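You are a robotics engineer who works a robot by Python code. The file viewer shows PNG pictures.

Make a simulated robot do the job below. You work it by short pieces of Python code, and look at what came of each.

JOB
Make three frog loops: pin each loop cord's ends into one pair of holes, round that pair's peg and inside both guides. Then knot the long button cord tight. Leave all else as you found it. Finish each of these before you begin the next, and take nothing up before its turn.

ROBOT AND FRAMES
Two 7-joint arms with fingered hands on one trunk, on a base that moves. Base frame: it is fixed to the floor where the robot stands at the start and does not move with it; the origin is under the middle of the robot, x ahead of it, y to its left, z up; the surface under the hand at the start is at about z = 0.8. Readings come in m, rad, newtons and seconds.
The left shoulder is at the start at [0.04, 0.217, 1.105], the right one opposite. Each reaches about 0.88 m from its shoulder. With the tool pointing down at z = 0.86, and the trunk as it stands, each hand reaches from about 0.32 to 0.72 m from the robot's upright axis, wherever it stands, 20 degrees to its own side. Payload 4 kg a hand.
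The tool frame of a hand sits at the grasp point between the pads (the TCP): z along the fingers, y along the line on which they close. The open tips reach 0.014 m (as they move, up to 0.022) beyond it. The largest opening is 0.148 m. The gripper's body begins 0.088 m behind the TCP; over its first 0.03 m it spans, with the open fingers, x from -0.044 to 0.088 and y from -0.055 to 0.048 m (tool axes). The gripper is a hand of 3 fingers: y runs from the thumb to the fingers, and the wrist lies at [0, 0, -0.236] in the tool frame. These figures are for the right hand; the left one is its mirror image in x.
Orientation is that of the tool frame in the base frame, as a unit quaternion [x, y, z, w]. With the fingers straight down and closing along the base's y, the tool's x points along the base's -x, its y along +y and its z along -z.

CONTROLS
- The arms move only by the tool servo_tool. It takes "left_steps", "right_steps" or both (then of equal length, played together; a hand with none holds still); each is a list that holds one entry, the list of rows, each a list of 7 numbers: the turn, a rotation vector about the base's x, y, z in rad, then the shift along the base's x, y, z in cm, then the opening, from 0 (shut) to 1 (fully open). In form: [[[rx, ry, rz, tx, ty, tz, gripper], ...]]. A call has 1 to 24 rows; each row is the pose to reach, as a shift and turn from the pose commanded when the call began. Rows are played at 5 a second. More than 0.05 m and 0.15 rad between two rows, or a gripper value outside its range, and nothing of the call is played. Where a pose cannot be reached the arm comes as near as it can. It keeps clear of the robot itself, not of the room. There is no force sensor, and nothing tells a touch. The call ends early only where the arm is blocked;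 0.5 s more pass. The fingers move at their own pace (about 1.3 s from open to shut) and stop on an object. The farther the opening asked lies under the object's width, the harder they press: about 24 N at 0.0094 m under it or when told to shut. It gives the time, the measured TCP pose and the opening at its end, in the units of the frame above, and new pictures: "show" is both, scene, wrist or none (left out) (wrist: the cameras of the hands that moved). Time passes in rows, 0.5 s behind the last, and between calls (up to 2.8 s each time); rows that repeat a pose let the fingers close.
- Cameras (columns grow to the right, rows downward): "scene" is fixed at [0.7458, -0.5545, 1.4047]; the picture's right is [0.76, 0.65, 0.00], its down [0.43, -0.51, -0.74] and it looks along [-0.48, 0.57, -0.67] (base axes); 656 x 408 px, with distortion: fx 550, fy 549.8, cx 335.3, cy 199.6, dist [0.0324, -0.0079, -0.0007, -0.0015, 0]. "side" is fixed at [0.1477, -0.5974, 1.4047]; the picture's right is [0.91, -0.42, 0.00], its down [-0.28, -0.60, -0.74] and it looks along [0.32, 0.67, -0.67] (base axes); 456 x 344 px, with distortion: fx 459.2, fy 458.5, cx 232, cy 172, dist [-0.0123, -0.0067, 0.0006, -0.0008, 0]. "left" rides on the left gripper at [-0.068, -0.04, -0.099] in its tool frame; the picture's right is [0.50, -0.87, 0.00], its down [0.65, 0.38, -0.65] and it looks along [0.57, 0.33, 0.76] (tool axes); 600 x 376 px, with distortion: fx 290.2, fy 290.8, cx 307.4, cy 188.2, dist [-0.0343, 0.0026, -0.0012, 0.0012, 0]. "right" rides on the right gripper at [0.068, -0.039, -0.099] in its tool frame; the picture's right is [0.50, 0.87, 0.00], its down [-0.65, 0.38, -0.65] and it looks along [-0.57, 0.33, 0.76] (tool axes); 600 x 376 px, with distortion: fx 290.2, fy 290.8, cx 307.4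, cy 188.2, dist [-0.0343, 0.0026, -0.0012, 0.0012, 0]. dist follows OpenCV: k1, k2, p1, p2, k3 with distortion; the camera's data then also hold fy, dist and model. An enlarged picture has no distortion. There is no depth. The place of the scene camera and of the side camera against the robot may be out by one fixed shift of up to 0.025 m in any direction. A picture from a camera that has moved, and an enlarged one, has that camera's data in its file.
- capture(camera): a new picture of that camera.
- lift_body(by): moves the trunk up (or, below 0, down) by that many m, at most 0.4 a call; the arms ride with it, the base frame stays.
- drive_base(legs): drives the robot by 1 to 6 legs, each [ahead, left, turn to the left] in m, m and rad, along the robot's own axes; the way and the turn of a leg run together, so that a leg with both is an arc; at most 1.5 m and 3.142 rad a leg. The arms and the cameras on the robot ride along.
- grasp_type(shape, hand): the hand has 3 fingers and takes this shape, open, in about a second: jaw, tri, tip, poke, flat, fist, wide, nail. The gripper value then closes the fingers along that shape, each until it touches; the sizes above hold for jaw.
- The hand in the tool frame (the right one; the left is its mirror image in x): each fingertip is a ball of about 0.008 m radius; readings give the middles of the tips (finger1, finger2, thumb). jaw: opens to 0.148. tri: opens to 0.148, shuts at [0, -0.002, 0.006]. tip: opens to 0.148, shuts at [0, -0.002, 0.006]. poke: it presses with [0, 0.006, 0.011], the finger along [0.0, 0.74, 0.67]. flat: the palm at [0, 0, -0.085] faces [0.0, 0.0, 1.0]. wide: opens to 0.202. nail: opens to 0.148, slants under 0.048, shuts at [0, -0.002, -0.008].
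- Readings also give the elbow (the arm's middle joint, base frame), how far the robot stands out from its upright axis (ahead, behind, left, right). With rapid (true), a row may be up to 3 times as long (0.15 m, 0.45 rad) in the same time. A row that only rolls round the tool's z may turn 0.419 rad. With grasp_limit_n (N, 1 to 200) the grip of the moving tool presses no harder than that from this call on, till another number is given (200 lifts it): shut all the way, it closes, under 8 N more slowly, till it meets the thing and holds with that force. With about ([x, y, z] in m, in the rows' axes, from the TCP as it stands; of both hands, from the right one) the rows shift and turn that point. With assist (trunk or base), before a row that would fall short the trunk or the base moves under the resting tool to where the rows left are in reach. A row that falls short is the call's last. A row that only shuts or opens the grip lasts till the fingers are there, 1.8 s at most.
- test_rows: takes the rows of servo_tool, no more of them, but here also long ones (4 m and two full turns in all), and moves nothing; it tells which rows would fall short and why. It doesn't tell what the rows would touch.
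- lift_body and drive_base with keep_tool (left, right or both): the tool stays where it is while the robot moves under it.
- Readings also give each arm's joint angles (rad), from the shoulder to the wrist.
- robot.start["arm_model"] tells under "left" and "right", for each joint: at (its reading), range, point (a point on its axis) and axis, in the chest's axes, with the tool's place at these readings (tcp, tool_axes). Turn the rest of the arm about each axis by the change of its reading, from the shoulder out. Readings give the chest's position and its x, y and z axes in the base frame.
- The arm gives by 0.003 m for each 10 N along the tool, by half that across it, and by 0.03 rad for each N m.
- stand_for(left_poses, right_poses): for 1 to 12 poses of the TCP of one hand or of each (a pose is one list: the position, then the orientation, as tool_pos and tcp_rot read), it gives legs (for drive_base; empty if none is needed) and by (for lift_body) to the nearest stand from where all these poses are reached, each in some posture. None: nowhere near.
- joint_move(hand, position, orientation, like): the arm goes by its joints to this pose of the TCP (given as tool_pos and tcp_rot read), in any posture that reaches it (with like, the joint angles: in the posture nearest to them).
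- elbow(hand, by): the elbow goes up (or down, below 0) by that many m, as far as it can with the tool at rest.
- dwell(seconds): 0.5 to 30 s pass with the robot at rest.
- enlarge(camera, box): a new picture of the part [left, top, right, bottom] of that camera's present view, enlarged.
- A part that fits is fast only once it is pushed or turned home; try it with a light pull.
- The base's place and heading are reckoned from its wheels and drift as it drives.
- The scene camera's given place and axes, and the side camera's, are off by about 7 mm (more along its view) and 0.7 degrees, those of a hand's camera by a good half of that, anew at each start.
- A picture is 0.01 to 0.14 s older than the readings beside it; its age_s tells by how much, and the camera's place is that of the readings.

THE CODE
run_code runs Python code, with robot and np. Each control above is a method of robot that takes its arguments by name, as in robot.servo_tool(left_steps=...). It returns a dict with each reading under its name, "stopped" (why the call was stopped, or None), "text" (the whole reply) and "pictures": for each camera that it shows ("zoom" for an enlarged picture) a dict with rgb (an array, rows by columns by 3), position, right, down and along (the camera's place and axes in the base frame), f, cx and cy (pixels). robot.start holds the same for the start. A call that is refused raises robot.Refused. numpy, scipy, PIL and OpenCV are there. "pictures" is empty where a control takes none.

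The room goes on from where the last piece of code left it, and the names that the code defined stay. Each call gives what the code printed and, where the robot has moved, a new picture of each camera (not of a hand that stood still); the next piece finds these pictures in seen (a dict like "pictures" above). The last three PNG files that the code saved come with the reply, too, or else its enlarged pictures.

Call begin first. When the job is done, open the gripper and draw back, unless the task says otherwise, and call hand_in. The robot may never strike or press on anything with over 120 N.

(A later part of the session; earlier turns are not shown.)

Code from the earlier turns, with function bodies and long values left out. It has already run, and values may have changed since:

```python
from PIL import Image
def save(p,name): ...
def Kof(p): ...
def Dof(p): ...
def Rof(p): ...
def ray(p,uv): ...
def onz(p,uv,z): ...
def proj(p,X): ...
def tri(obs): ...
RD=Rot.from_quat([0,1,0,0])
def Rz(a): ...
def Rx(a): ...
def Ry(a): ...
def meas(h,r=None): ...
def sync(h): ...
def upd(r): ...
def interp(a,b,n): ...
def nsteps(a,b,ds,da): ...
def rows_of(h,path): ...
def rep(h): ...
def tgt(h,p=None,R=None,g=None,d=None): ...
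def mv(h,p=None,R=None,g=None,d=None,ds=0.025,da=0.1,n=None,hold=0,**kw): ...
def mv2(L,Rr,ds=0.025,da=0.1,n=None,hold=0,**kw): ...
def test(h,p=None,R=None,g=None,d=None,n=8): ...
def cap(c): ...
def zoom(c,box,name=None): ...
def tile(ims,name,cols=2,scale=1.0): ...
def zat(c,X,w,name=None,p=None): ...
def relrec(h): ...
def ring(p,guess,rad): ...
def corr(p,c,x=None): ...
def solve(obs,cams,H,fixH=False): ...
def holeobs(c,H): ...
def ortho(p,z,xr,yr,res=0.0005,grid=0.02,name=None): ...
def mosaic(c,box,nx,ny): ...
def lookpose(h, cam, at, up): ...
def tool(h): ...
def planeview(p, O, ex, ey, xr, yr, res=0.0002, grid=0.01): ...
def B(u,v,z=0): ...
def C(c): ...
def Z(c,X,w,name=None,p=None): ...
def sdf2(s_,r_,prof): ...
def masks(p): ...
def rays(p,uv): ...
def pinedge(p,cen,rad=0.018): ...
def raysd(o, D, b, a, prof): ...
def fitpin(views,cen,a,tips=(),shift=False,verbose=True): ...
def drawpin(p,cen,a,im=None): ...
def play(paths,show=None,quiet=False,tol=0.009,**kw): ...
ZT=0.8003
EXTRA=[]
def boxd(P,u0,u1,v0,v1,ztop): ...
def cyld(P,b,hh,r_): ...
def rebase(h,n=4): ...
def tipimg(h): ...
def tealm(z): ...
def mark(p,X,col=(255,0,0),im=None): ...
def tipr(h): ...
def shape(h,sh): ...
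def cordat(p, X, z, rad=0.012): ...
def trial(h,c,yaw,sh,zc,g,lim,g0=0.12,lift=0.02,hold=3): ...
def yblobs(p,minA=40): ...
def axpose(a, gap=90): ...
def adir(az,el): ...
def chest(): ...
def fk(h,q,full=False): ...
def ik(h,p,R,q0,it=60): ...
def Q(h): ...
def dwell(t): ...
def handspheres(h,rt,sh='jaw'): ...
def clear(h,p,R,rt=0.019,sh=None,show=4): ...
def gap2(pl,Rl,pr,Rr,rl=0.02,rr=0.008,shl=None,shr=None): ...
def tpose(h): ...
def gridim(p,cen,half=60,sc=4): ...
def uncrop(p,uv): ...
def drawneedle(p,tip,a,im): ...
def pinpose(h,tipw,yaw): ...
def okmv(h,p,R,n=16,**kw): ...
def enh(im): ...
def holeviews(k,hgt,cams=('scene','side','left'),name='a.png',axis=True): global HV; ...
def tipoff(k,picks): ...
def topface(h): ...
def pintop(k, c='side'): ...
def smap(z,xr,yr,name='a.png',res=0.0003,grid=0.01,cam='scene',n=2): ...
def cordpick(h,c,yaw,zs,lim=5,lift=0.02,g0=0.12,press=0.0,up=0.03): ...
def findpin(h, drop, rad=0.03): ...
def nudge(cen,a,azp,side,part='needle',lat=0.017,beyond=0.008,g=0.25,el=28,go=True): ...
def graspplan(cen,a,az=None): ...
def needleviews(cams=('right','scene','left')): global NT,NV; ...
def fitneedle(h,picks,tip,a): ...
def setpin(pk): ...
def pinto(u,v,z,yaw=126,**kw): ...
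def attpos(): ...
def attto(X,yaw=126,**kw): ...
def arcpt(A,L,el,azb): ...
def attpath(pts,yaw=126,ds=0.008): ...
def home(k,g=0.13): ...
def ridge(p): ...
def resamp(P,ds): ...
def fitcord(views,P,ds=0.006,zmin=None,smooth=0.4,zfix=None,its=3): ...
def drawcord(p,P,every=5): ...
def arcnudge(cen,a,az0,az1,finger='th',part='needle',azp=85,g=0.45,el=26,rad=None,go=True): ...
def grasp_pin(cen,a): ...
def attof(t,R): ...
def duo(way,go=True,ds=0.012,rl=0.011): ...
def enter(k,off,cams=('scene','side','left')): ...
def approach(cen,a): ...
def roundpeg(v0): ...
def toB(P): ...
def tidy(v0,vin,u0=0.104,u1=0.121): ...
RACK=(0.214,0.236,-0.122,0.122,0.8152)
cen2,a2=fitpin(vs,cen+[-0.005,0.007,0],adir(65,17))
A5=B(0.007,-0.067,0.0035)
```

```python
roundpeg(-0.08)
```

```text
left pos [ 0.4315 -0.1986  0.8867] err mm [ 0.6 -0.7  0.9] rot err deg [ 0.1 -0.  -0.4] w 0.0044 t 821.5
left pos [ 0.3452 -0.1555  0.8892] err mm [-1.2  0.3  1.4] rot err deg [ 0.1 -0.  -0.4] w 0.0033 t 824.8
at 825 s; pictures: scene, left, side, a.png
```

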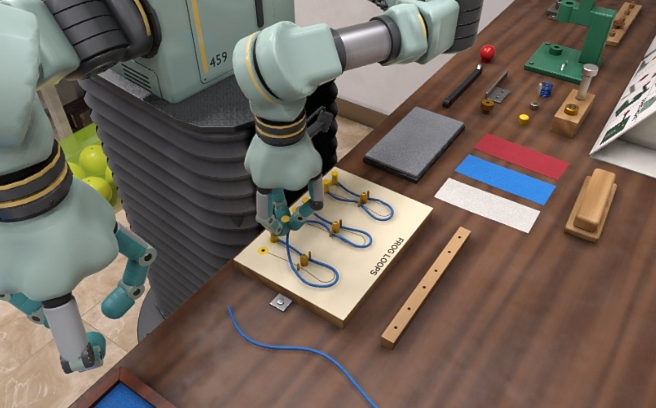

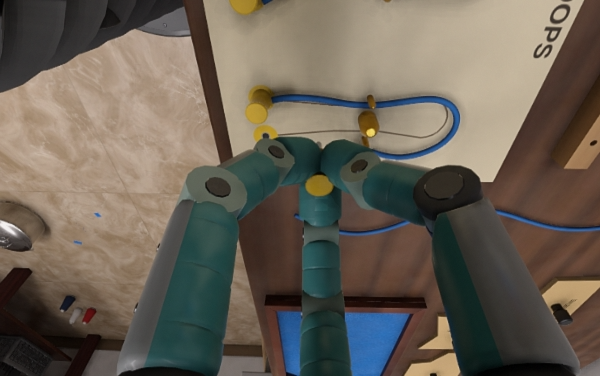

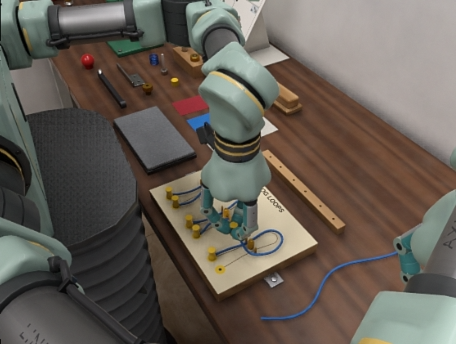

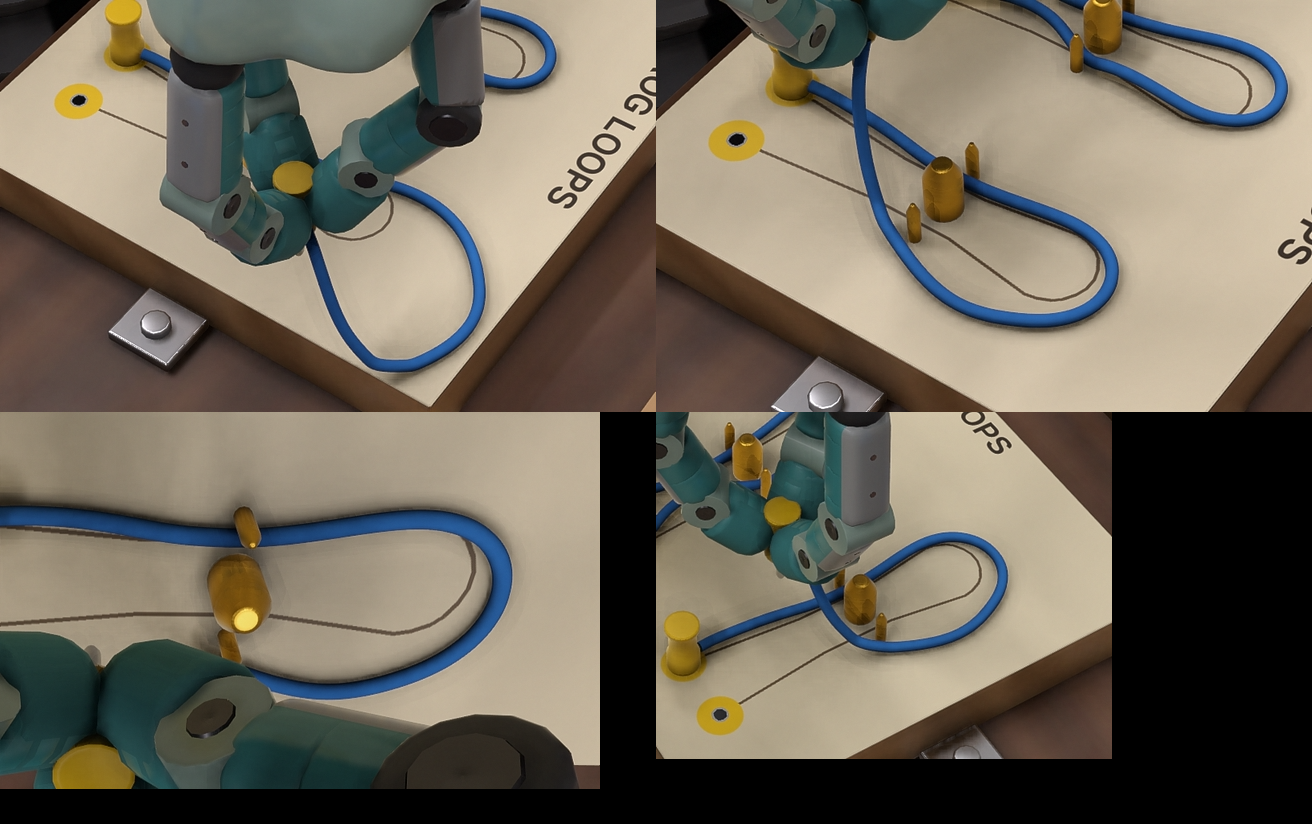

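```python
attpath([B(0.055,-0.082,0.07),B(0.064,-0.076,0.082)],ds=0.005)
tile([Z('scene',B(0.08,-0.08,0.02),130),Z('left',B(0.075,-0.08,0.01),200),Z('side',B(0.075,-0.08,0.02),100)],'a.png')
```

```text
left pos [ 0.369  -0.1494  0.9168] err mm [-0.9  0.1 -1. ] rot err deg [ 0.1 -0.  -0.4] w 0.0036 t 827.1
at 827 s; pictures: scene, left, side, a.png
```

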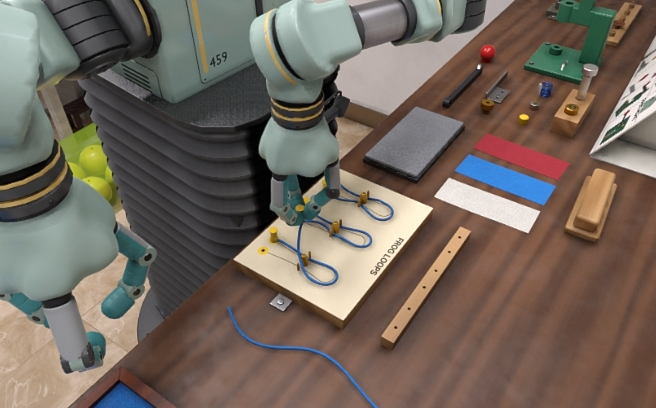

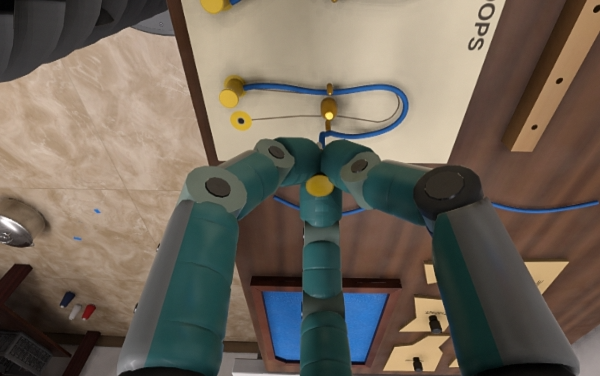

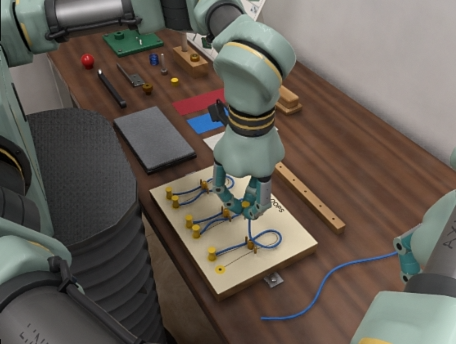

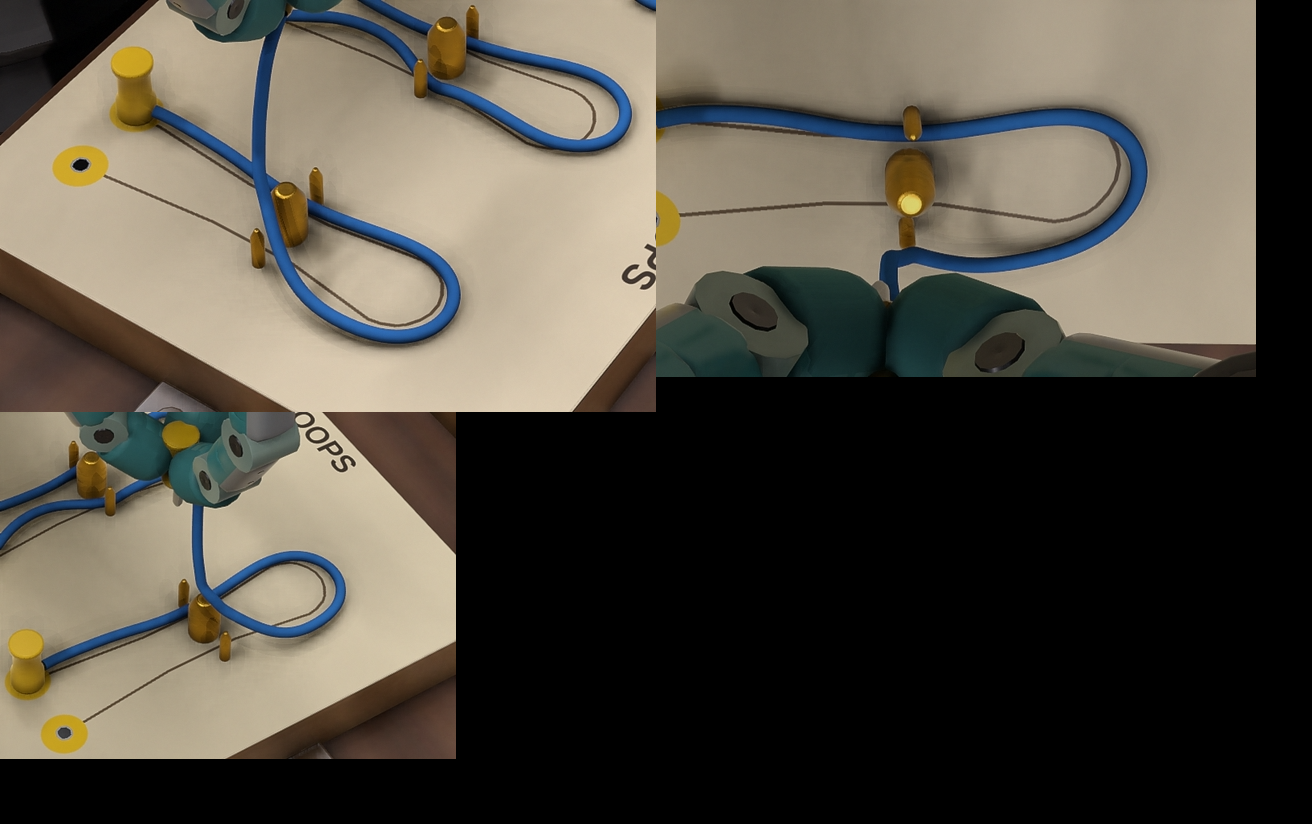

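```python
attpath([B(0.05,-0.068,0.072),B(0.03,-0.070,0.056)],ds=0.005)
tile([Z('scene',B(0.07,-0.08,0.015),120),Z('left',B(0.075,-0.08,0.01),180),Z('side',B(0.065,-0.08,0.015),90)],'a.png')
```

```text
left pos [ 0.3347 -0.1464  0.8926] err mm [-0.8  0.5  0.8] rot err deg [ 0.1 -0.  -0.4] w 0.0036 t 829.6
at 830 s; pictures: scene, left, side, a.png
```

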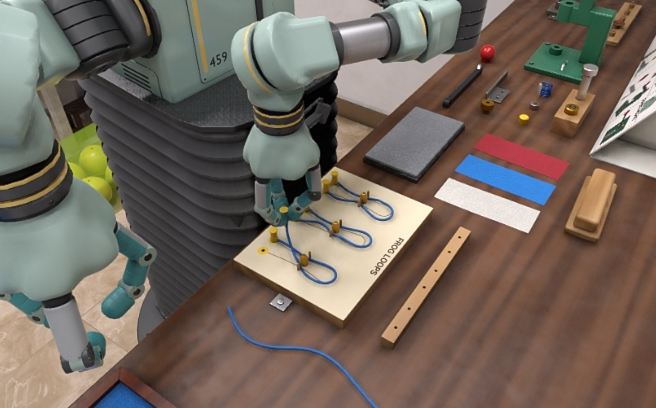

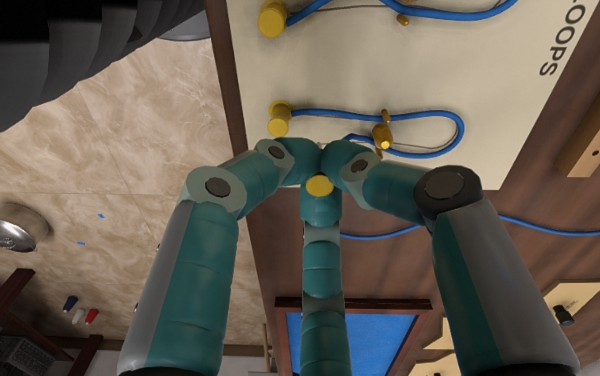

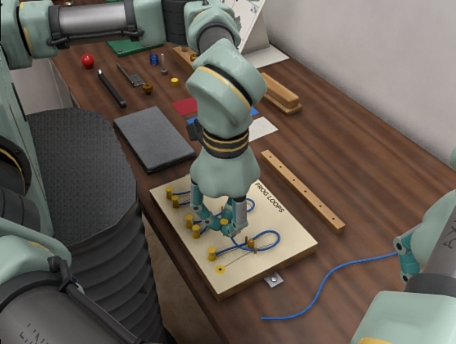

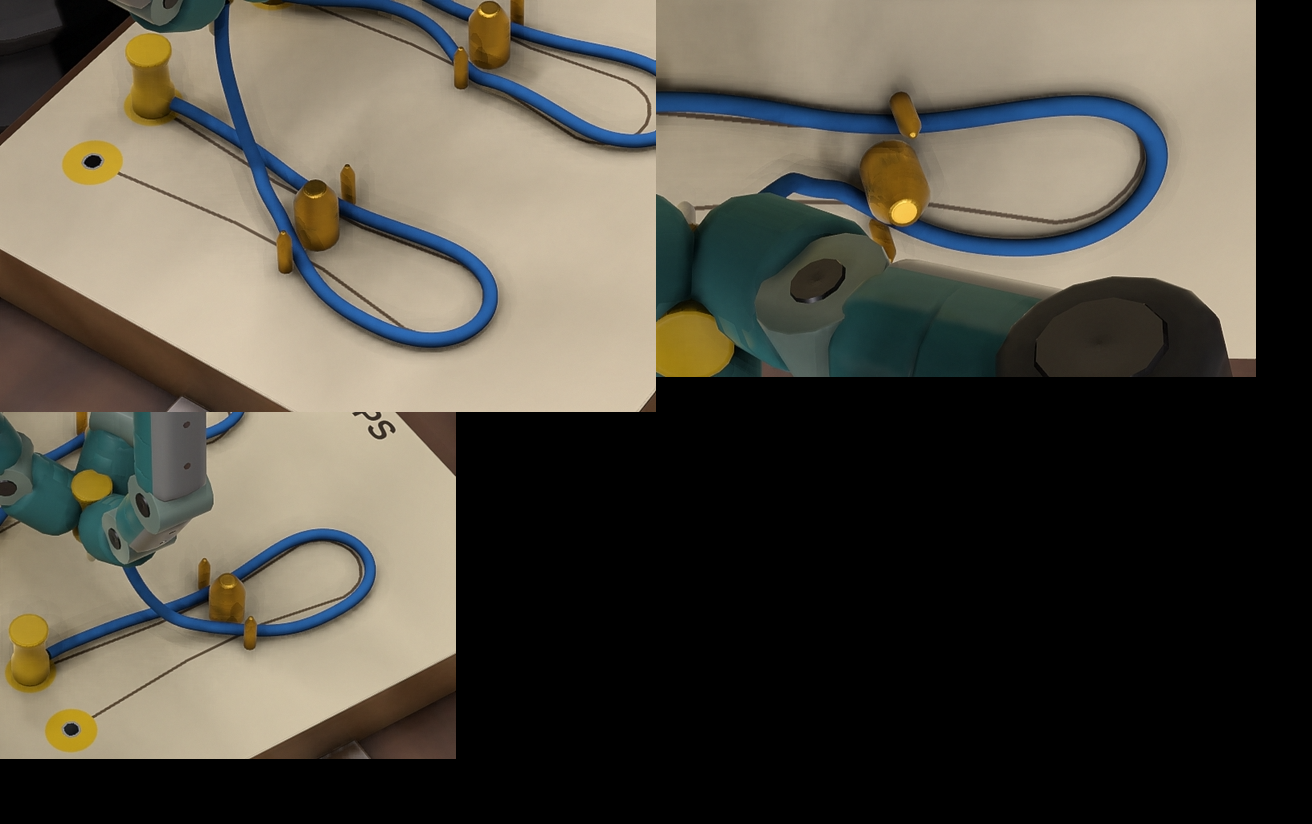

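```python
pinto(0.012,-0.086,0.026,ds=0.004,quiet=True)
pinto(0.0,-0.093,0.013,ds=0.004,quiet=True)
pinto(0.0,-0.093,0.005,ds=0.003,hold=2)
tile([Z('scene',B(0.06,-0.08,0.01),109),Z('side',B(0.06,-0.08,0.01),76)],'b.png')
holeviews(0,0.005)
```

```text
left pos [ 0.3145 -0.176   0.8591] err mm [ 0.3 -0.5  1. ] rot err deg [ 0.1 -0.  -0.4] w 0.0036 t 834.2
scene no ring [0. 0.] px/mm 20.2
side no ring [0. 0.] px/mm 20.4
left no ring [0. 0.] px/mm 20.0
at 834 s; pictures: scene, left, side, b.png, a.png
```

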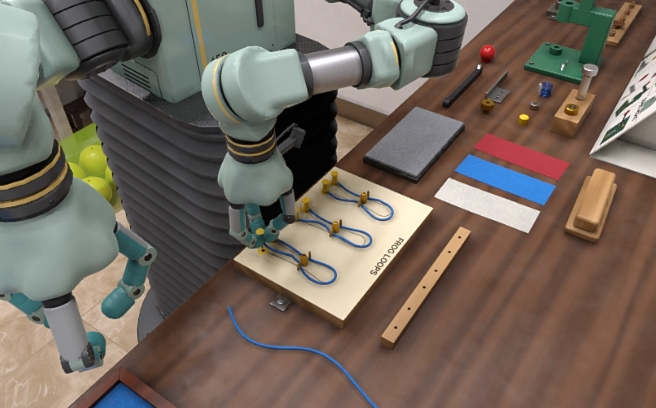

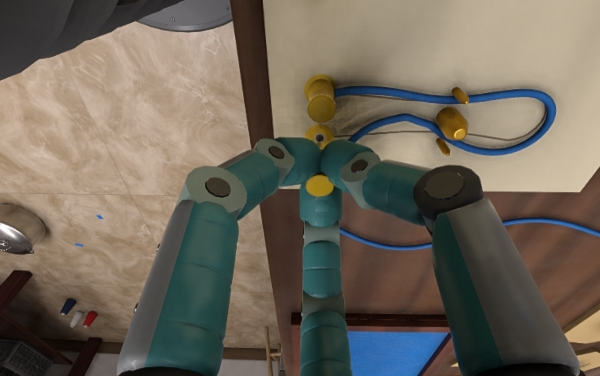

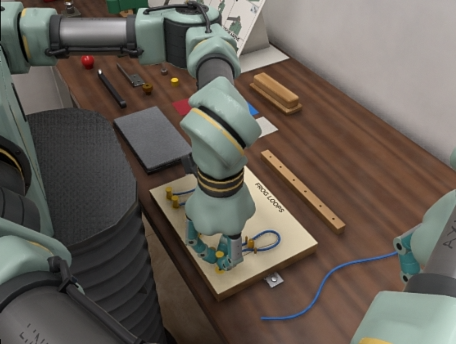

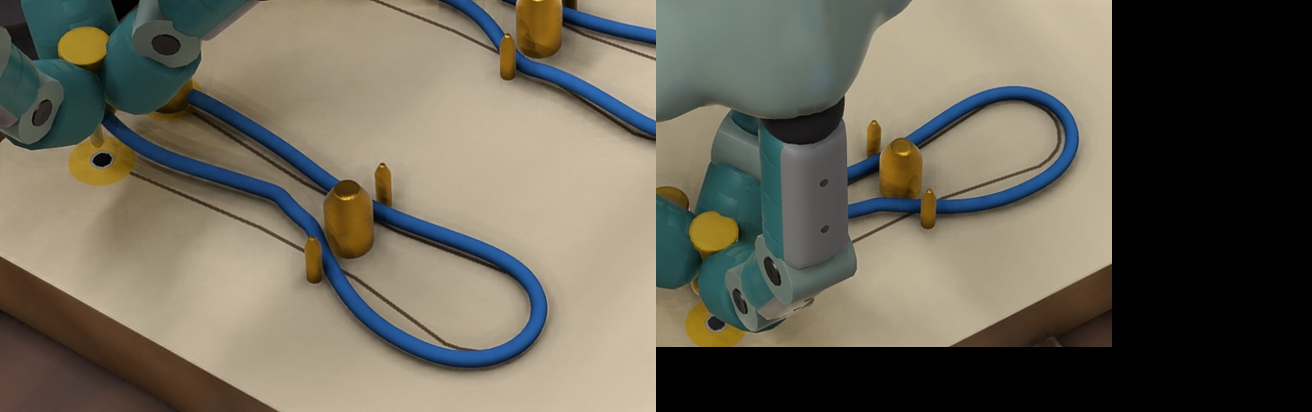

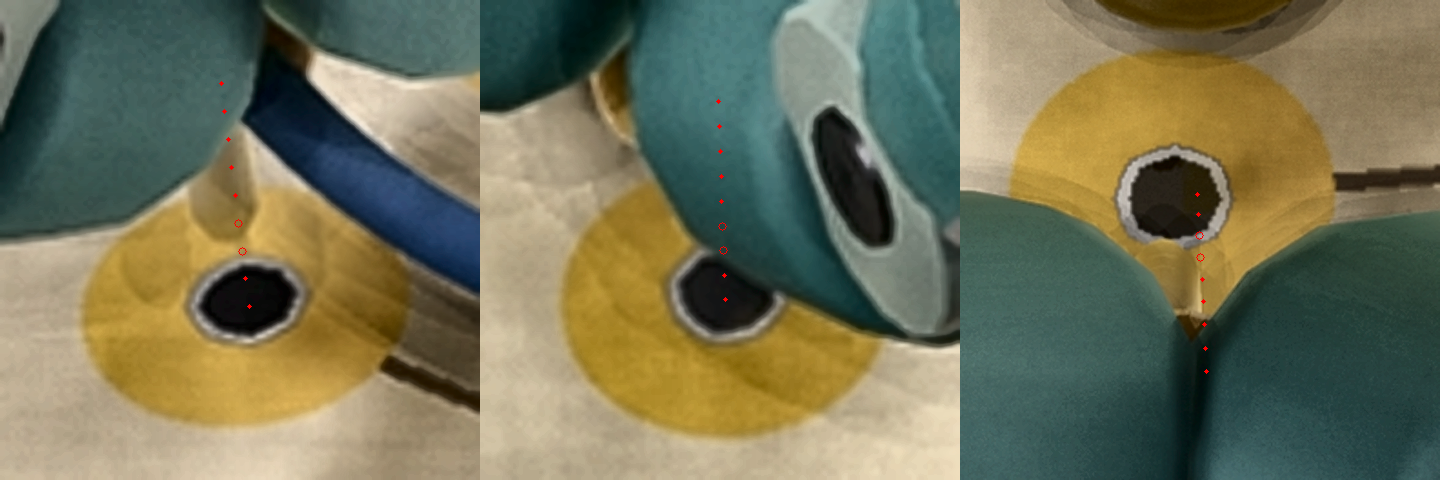

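```python
off=tipoff(0,[((247,300),(226,228)),(None,None),((214,197),(205,256))])
enter(0,off)
```

```text
tip - hole mm [-0.52 -0.33  5.13] [0.01 0.01]
left pos [ 0.3133 -0.1766  0.852 ] err mm [-1.5 -1.4  2. ] rot err deg [ 0.1 -0.  -0.4] w 0.0037 t 836.2
scene no ring [0. 0.] px/mm 20.2
side no ring [0. 0.] px/mm 20.4
left no ring [0. 0.] px/mm 20.1
at 836 s; pictures: scene, left, side, a.png
```

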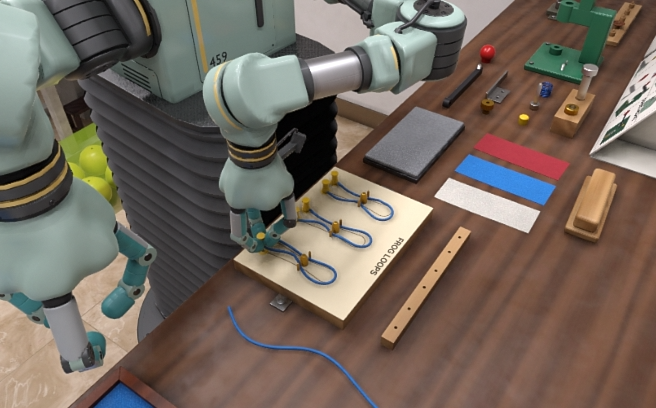

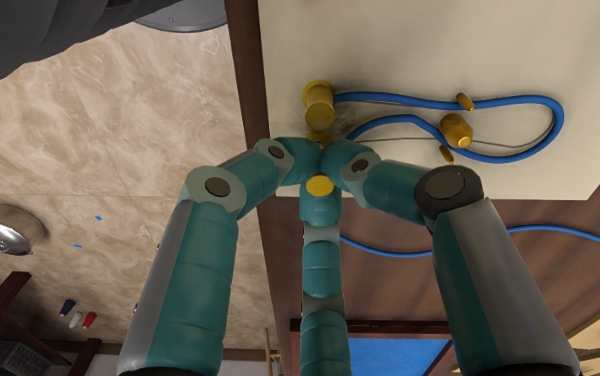

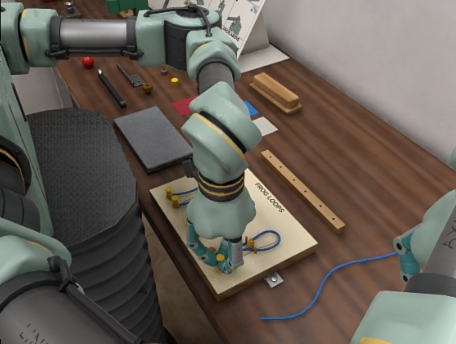

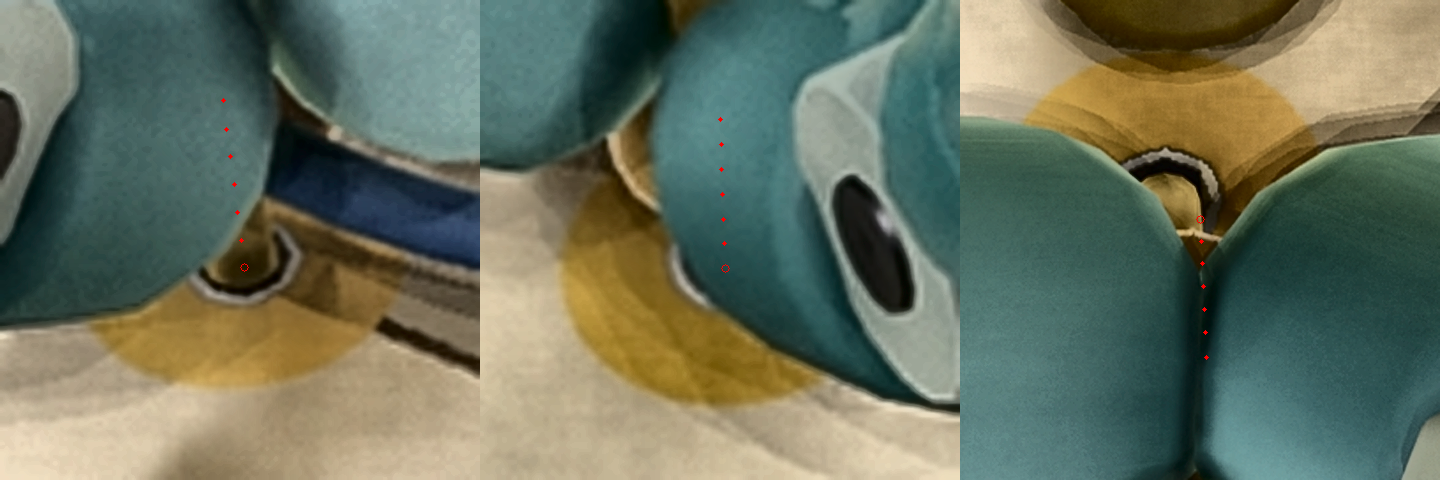

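```python
home(0)
mv('left',d=[0.03,0.03,0.05],quiet=True)
okmv('left',[0.42,0.04,1.0],Rz(126)*RD,g=1,quiet=True,hold=4)
print([(pintop(k,'side'),pintop(k,'scene')) for k in range(6)])
tile([Z('scene',B(0.06,0,0.01),200),Z('side',B(0.06,0,0.01),170),Z('scene',B(0.06,-0.08,0.01),109),Z('side',B(0.06,-0.08,0.01),90)],'a.png')
```

```text
sunk 6.2 err [-0.7 -0.   1.8] [ 8.  10.2  6.6]
sunk 10.0 err [-1.3 -1.1  3. ] [ 8.  10.2  6.6]
sunk 12.1 err [-0.8 -0.5  3.9] [ 8.  10.2  6.6]
sunk 12.4 err [-0.8 -0.7  5.1] [ 9.2 10.2  6.6]
sunk 12.5 err [-0.9 -0.7  6.5] [ 9.2 10.2  6.6]
[(21.4, 21.1), (21.6, 21.5), (21.8, 21.3), (21.1, 21.4), (21.5, 21.0), (21.4, 21.3)]
at 848 s; pictures: scene, left, side, a.png
```

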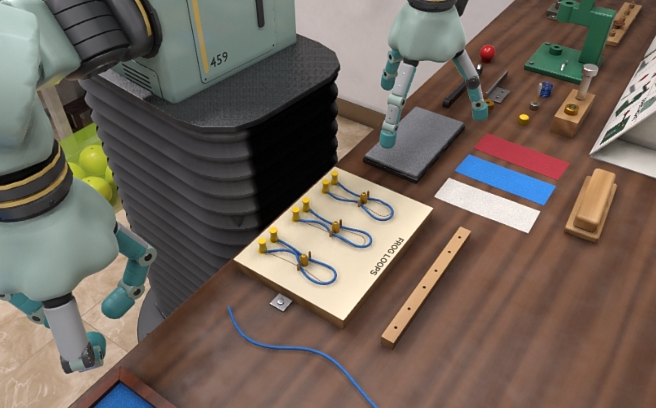

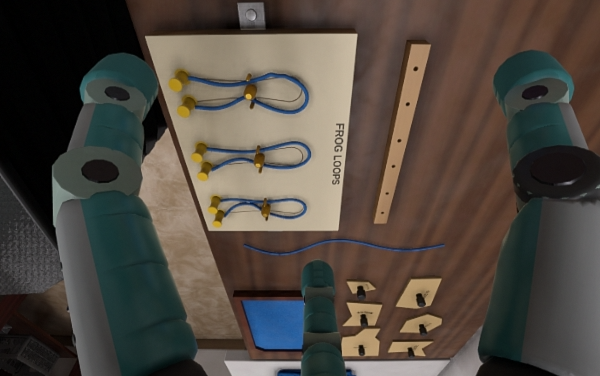

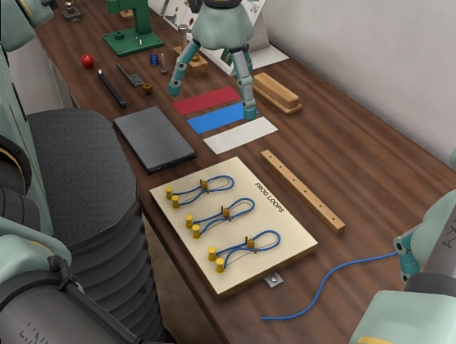

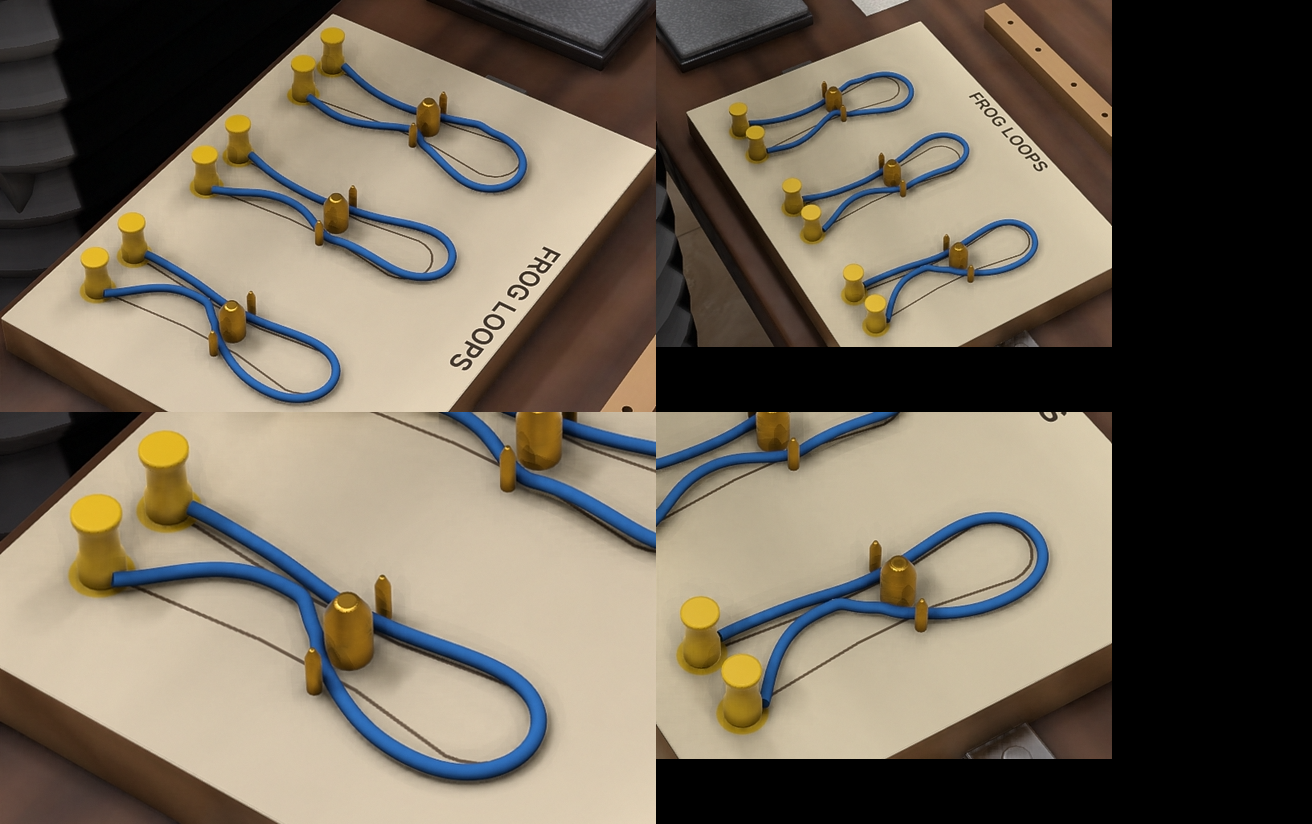

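```python
s=C('scene'); sd=C('side'); tile([s,sd],'b.png')
M=smap(0.823,(0.27,0.49),(-0.22,0.08),'a.png',res=0.0003)
M2=smap(0.802,(0.27,0.75),(-0.42,-0.12),'c.png',res=0.0005,grid=0.02)
```

```text
at 848 s; pictures: b.png, a.png, c.png
```

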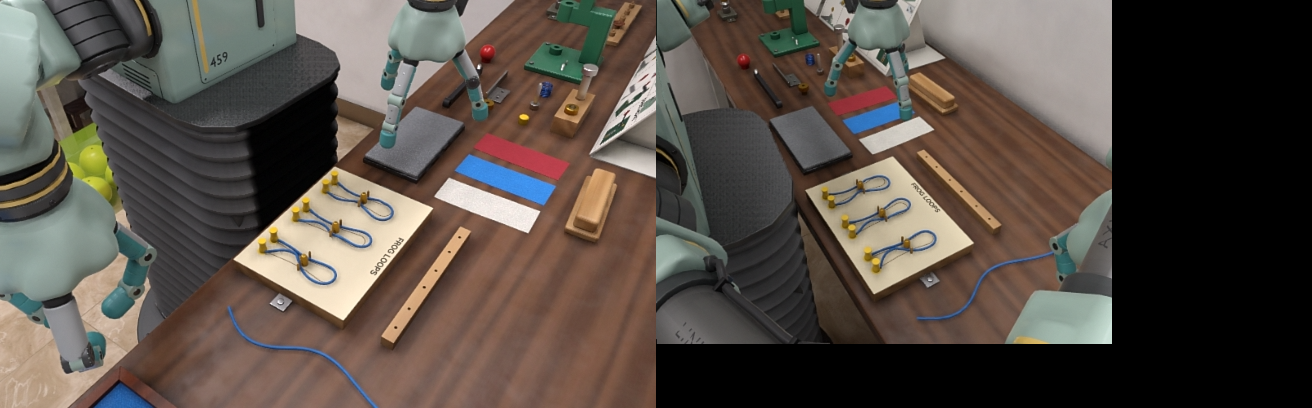

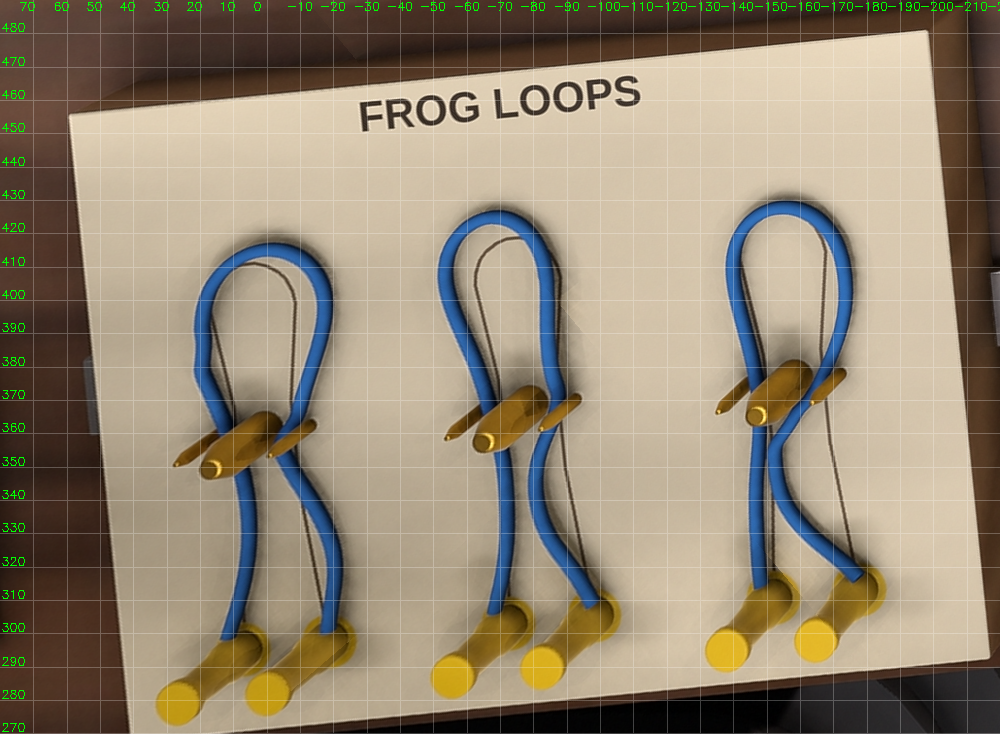

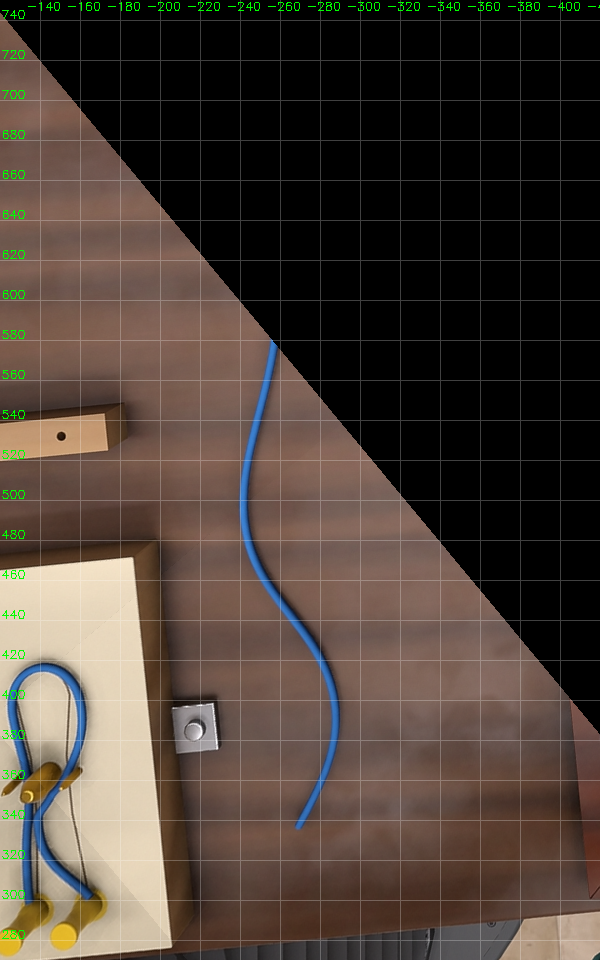

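```python
print(toB(np.array([0.405,-0.156,0.823])),toB(np.array([0.428,-0.155,0.823])))
tidy(-0.08,-0.081,u0=0.102,u1=0.122)
okmv('left',[0.42,0.04,1.0],Rz(126)*RD,quiet=True)
M=smap(0.823,(0.27,0.49),(-0.22,0.08),'b.png',res=0.0003)
```

```text
[[ 0.0946 -0.0816  0.002 ]] [[ 0.1176 -0.0828  0.002 ]]
[-0.0719  0.0409  0.0057]
left pos [ 0.4882 -0.1472  0.8788] err mm [-1.7 -0.2  0. ] rot err deg [ 0.2 -0.2 -0.3] w 0.1471 t 852.0
left pos [ 0.4902 -0.1472  0.8619] err mm [ 0.3 -0.2  3.1] rot err deg [ 0.  -0.1 -0.3] w 0.1471 t 853.8
at 862 s; pictures: scene, side, a.png, b.png
```

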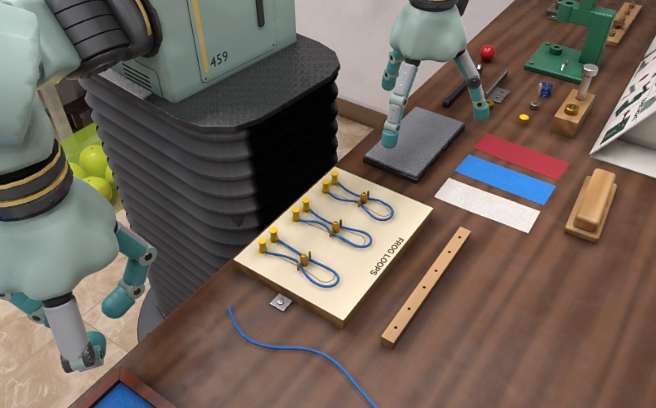

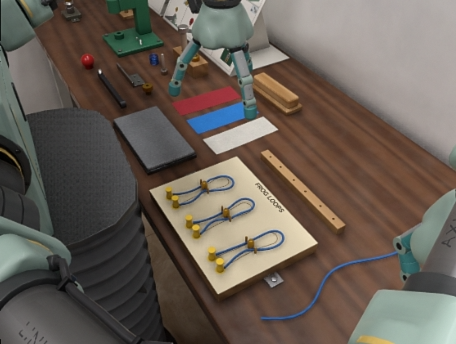

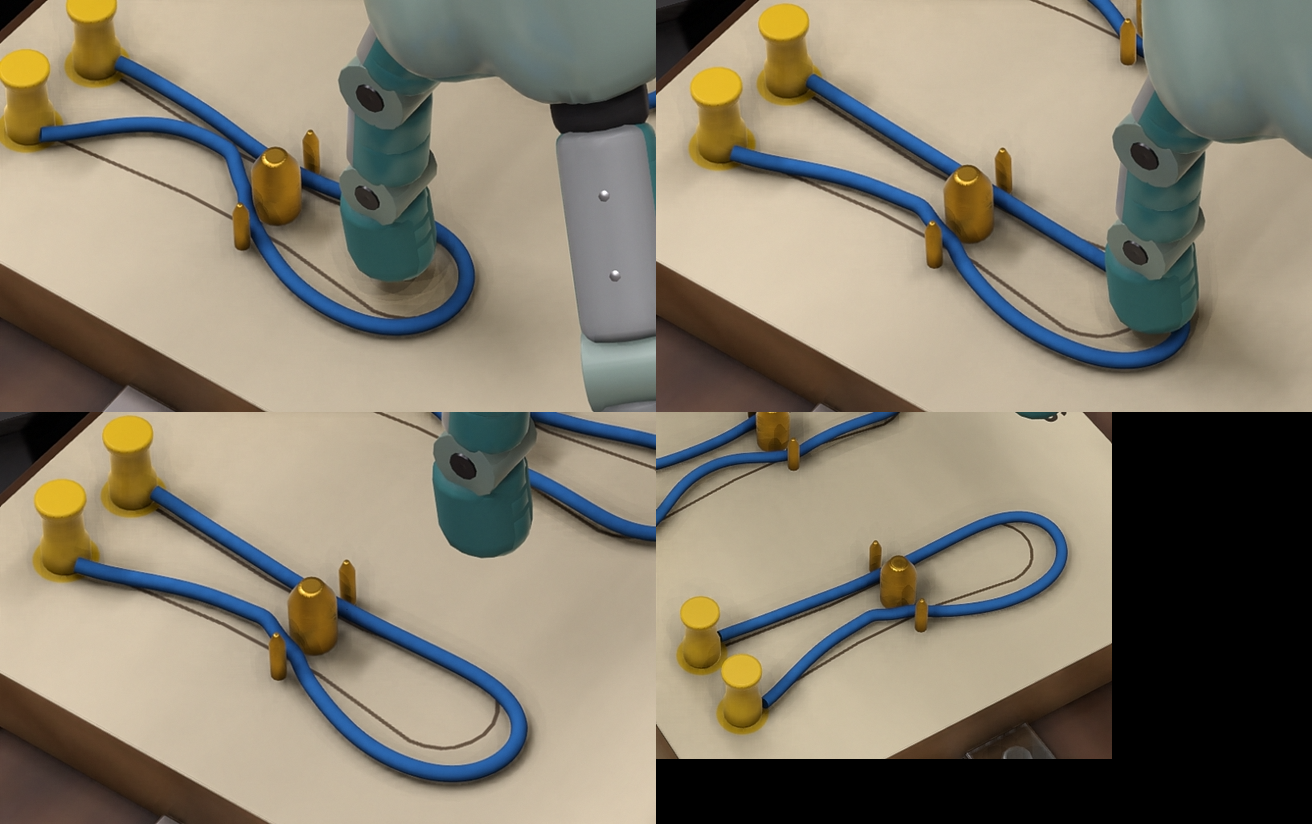

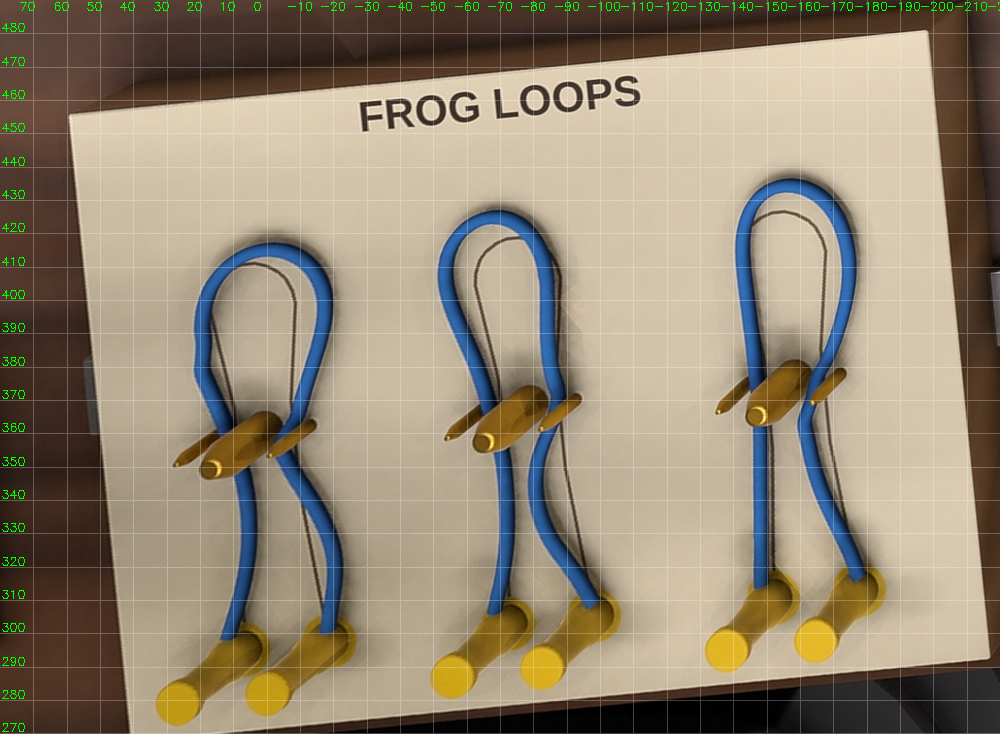

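```python
for k in range(6):
    try: print(k,pintop(k,'scene'))
    except Exception as e: print(k,e)
okmv('right',[0.47,-0.33,1.0],Rz(0)*RD)
r=C('right'); save(r['rgb'],'b.png') if False else Image.fromarray(r['rgb']).save('b.png')
M=smap(0.802,(0.28,0.74),(-0.48,-0.14),'a.png',res=0.0005,grid=0.02,cam='right')
```

```text
0 21.1
1 21.5
2 21.3
3 21.4
4 21.0
5 21.3
right pos [ 0.4703 -0.3306  0.9987] err mm [ 0.3 -0.6 -1.3] rot err deg [-0.3  0.1 -0.2] w 0.0218 t 864.3
at 864 s; pictures: scene, right, side, b.png, a.png
```

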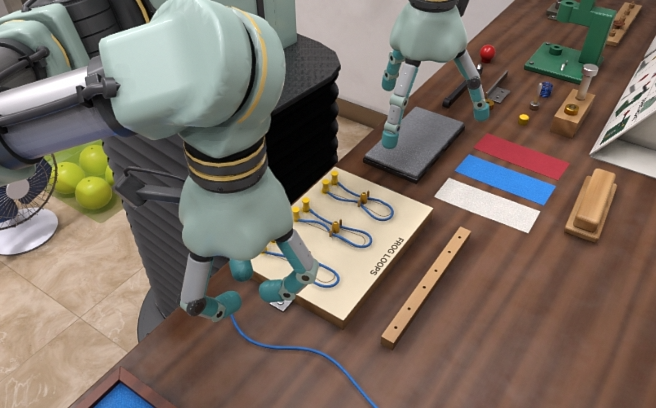

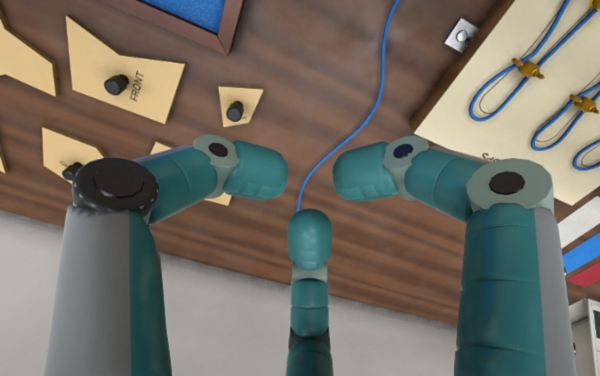

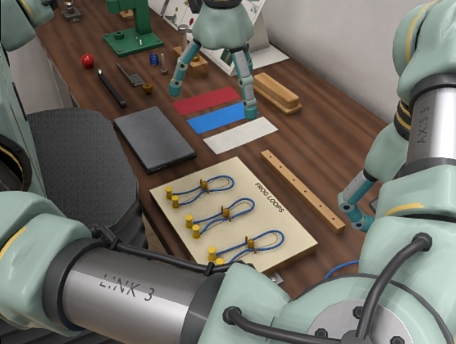

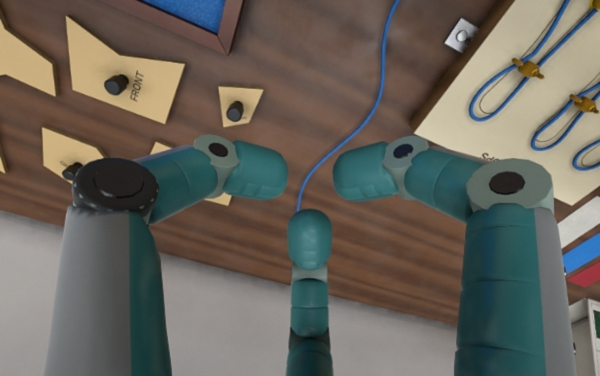

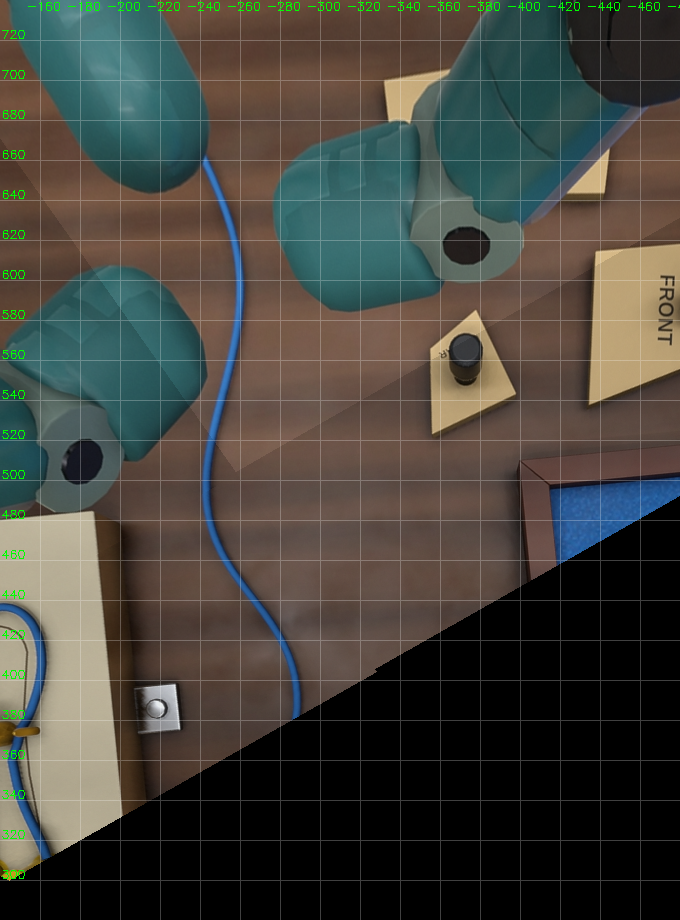

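```python
print(EXTRA,RACK)
EXTRA[:]=[('knob',np.array([0.553,-0.372,ZT]),0.026,0.009)]+[('tray%d'%i,np.array([x,-0.412-(0.51-x)*0.06,ZT]),0.022,0.012) for i,x in enumerate(np.arange(0.31,0.51,0.02))]
R=Rz(-35)*RD
print(test('right',[0.655,-0.244,0.802],R,n=16))
okmv('right',[0.65,-0.246,0.865],R,g=0.3,hold=2)
r=C('right')
M=smap(0.802,(0.58,0.72),(-0.32,-0.18),'a.png',res=0.0002,grid=0.01,cam='right')
```

```text
[('pin5', array([0.294 , 0.0086, 0.821 ]), 0.0215, 0.0062), ('pin4', array([ 0.2965, -0.0172,  0.821 ]), 0.0215, 0.0062), ('pin3', array([ 0.3017, -0.071 ,  0.821 ]), 0.0215, 0.0062), ('pin2', array([ 0.3042, -0.0969,  0.821 ]), 0.0215, 0.0062), ('pin1', array([ 0.3095, -0.1506,  0.821 ]), 0.0215, 0.0062), ('pin0', array([ 0.312 , -0.1765,  0.821 ]), 0.0215, 0.0062)] (0.214, 0.236, -0.122, 0.122, 0.8152)
every row is in reach
right fingertips at the last pose, as now bent (base frame): [[0.647, -0.227, 0.809], [0.674, -0.246, 0.809], [0.643, -0.26, 0.809]]
right pos [ 0.6504 -0.2457  0.8635] err mm [ 0.4  0.3 -1.5] rot err deg [-0.2  0.2 -0.2] w 0.0426 t 867.2
at 867 s; pictures: scene, right, side, a.png
```

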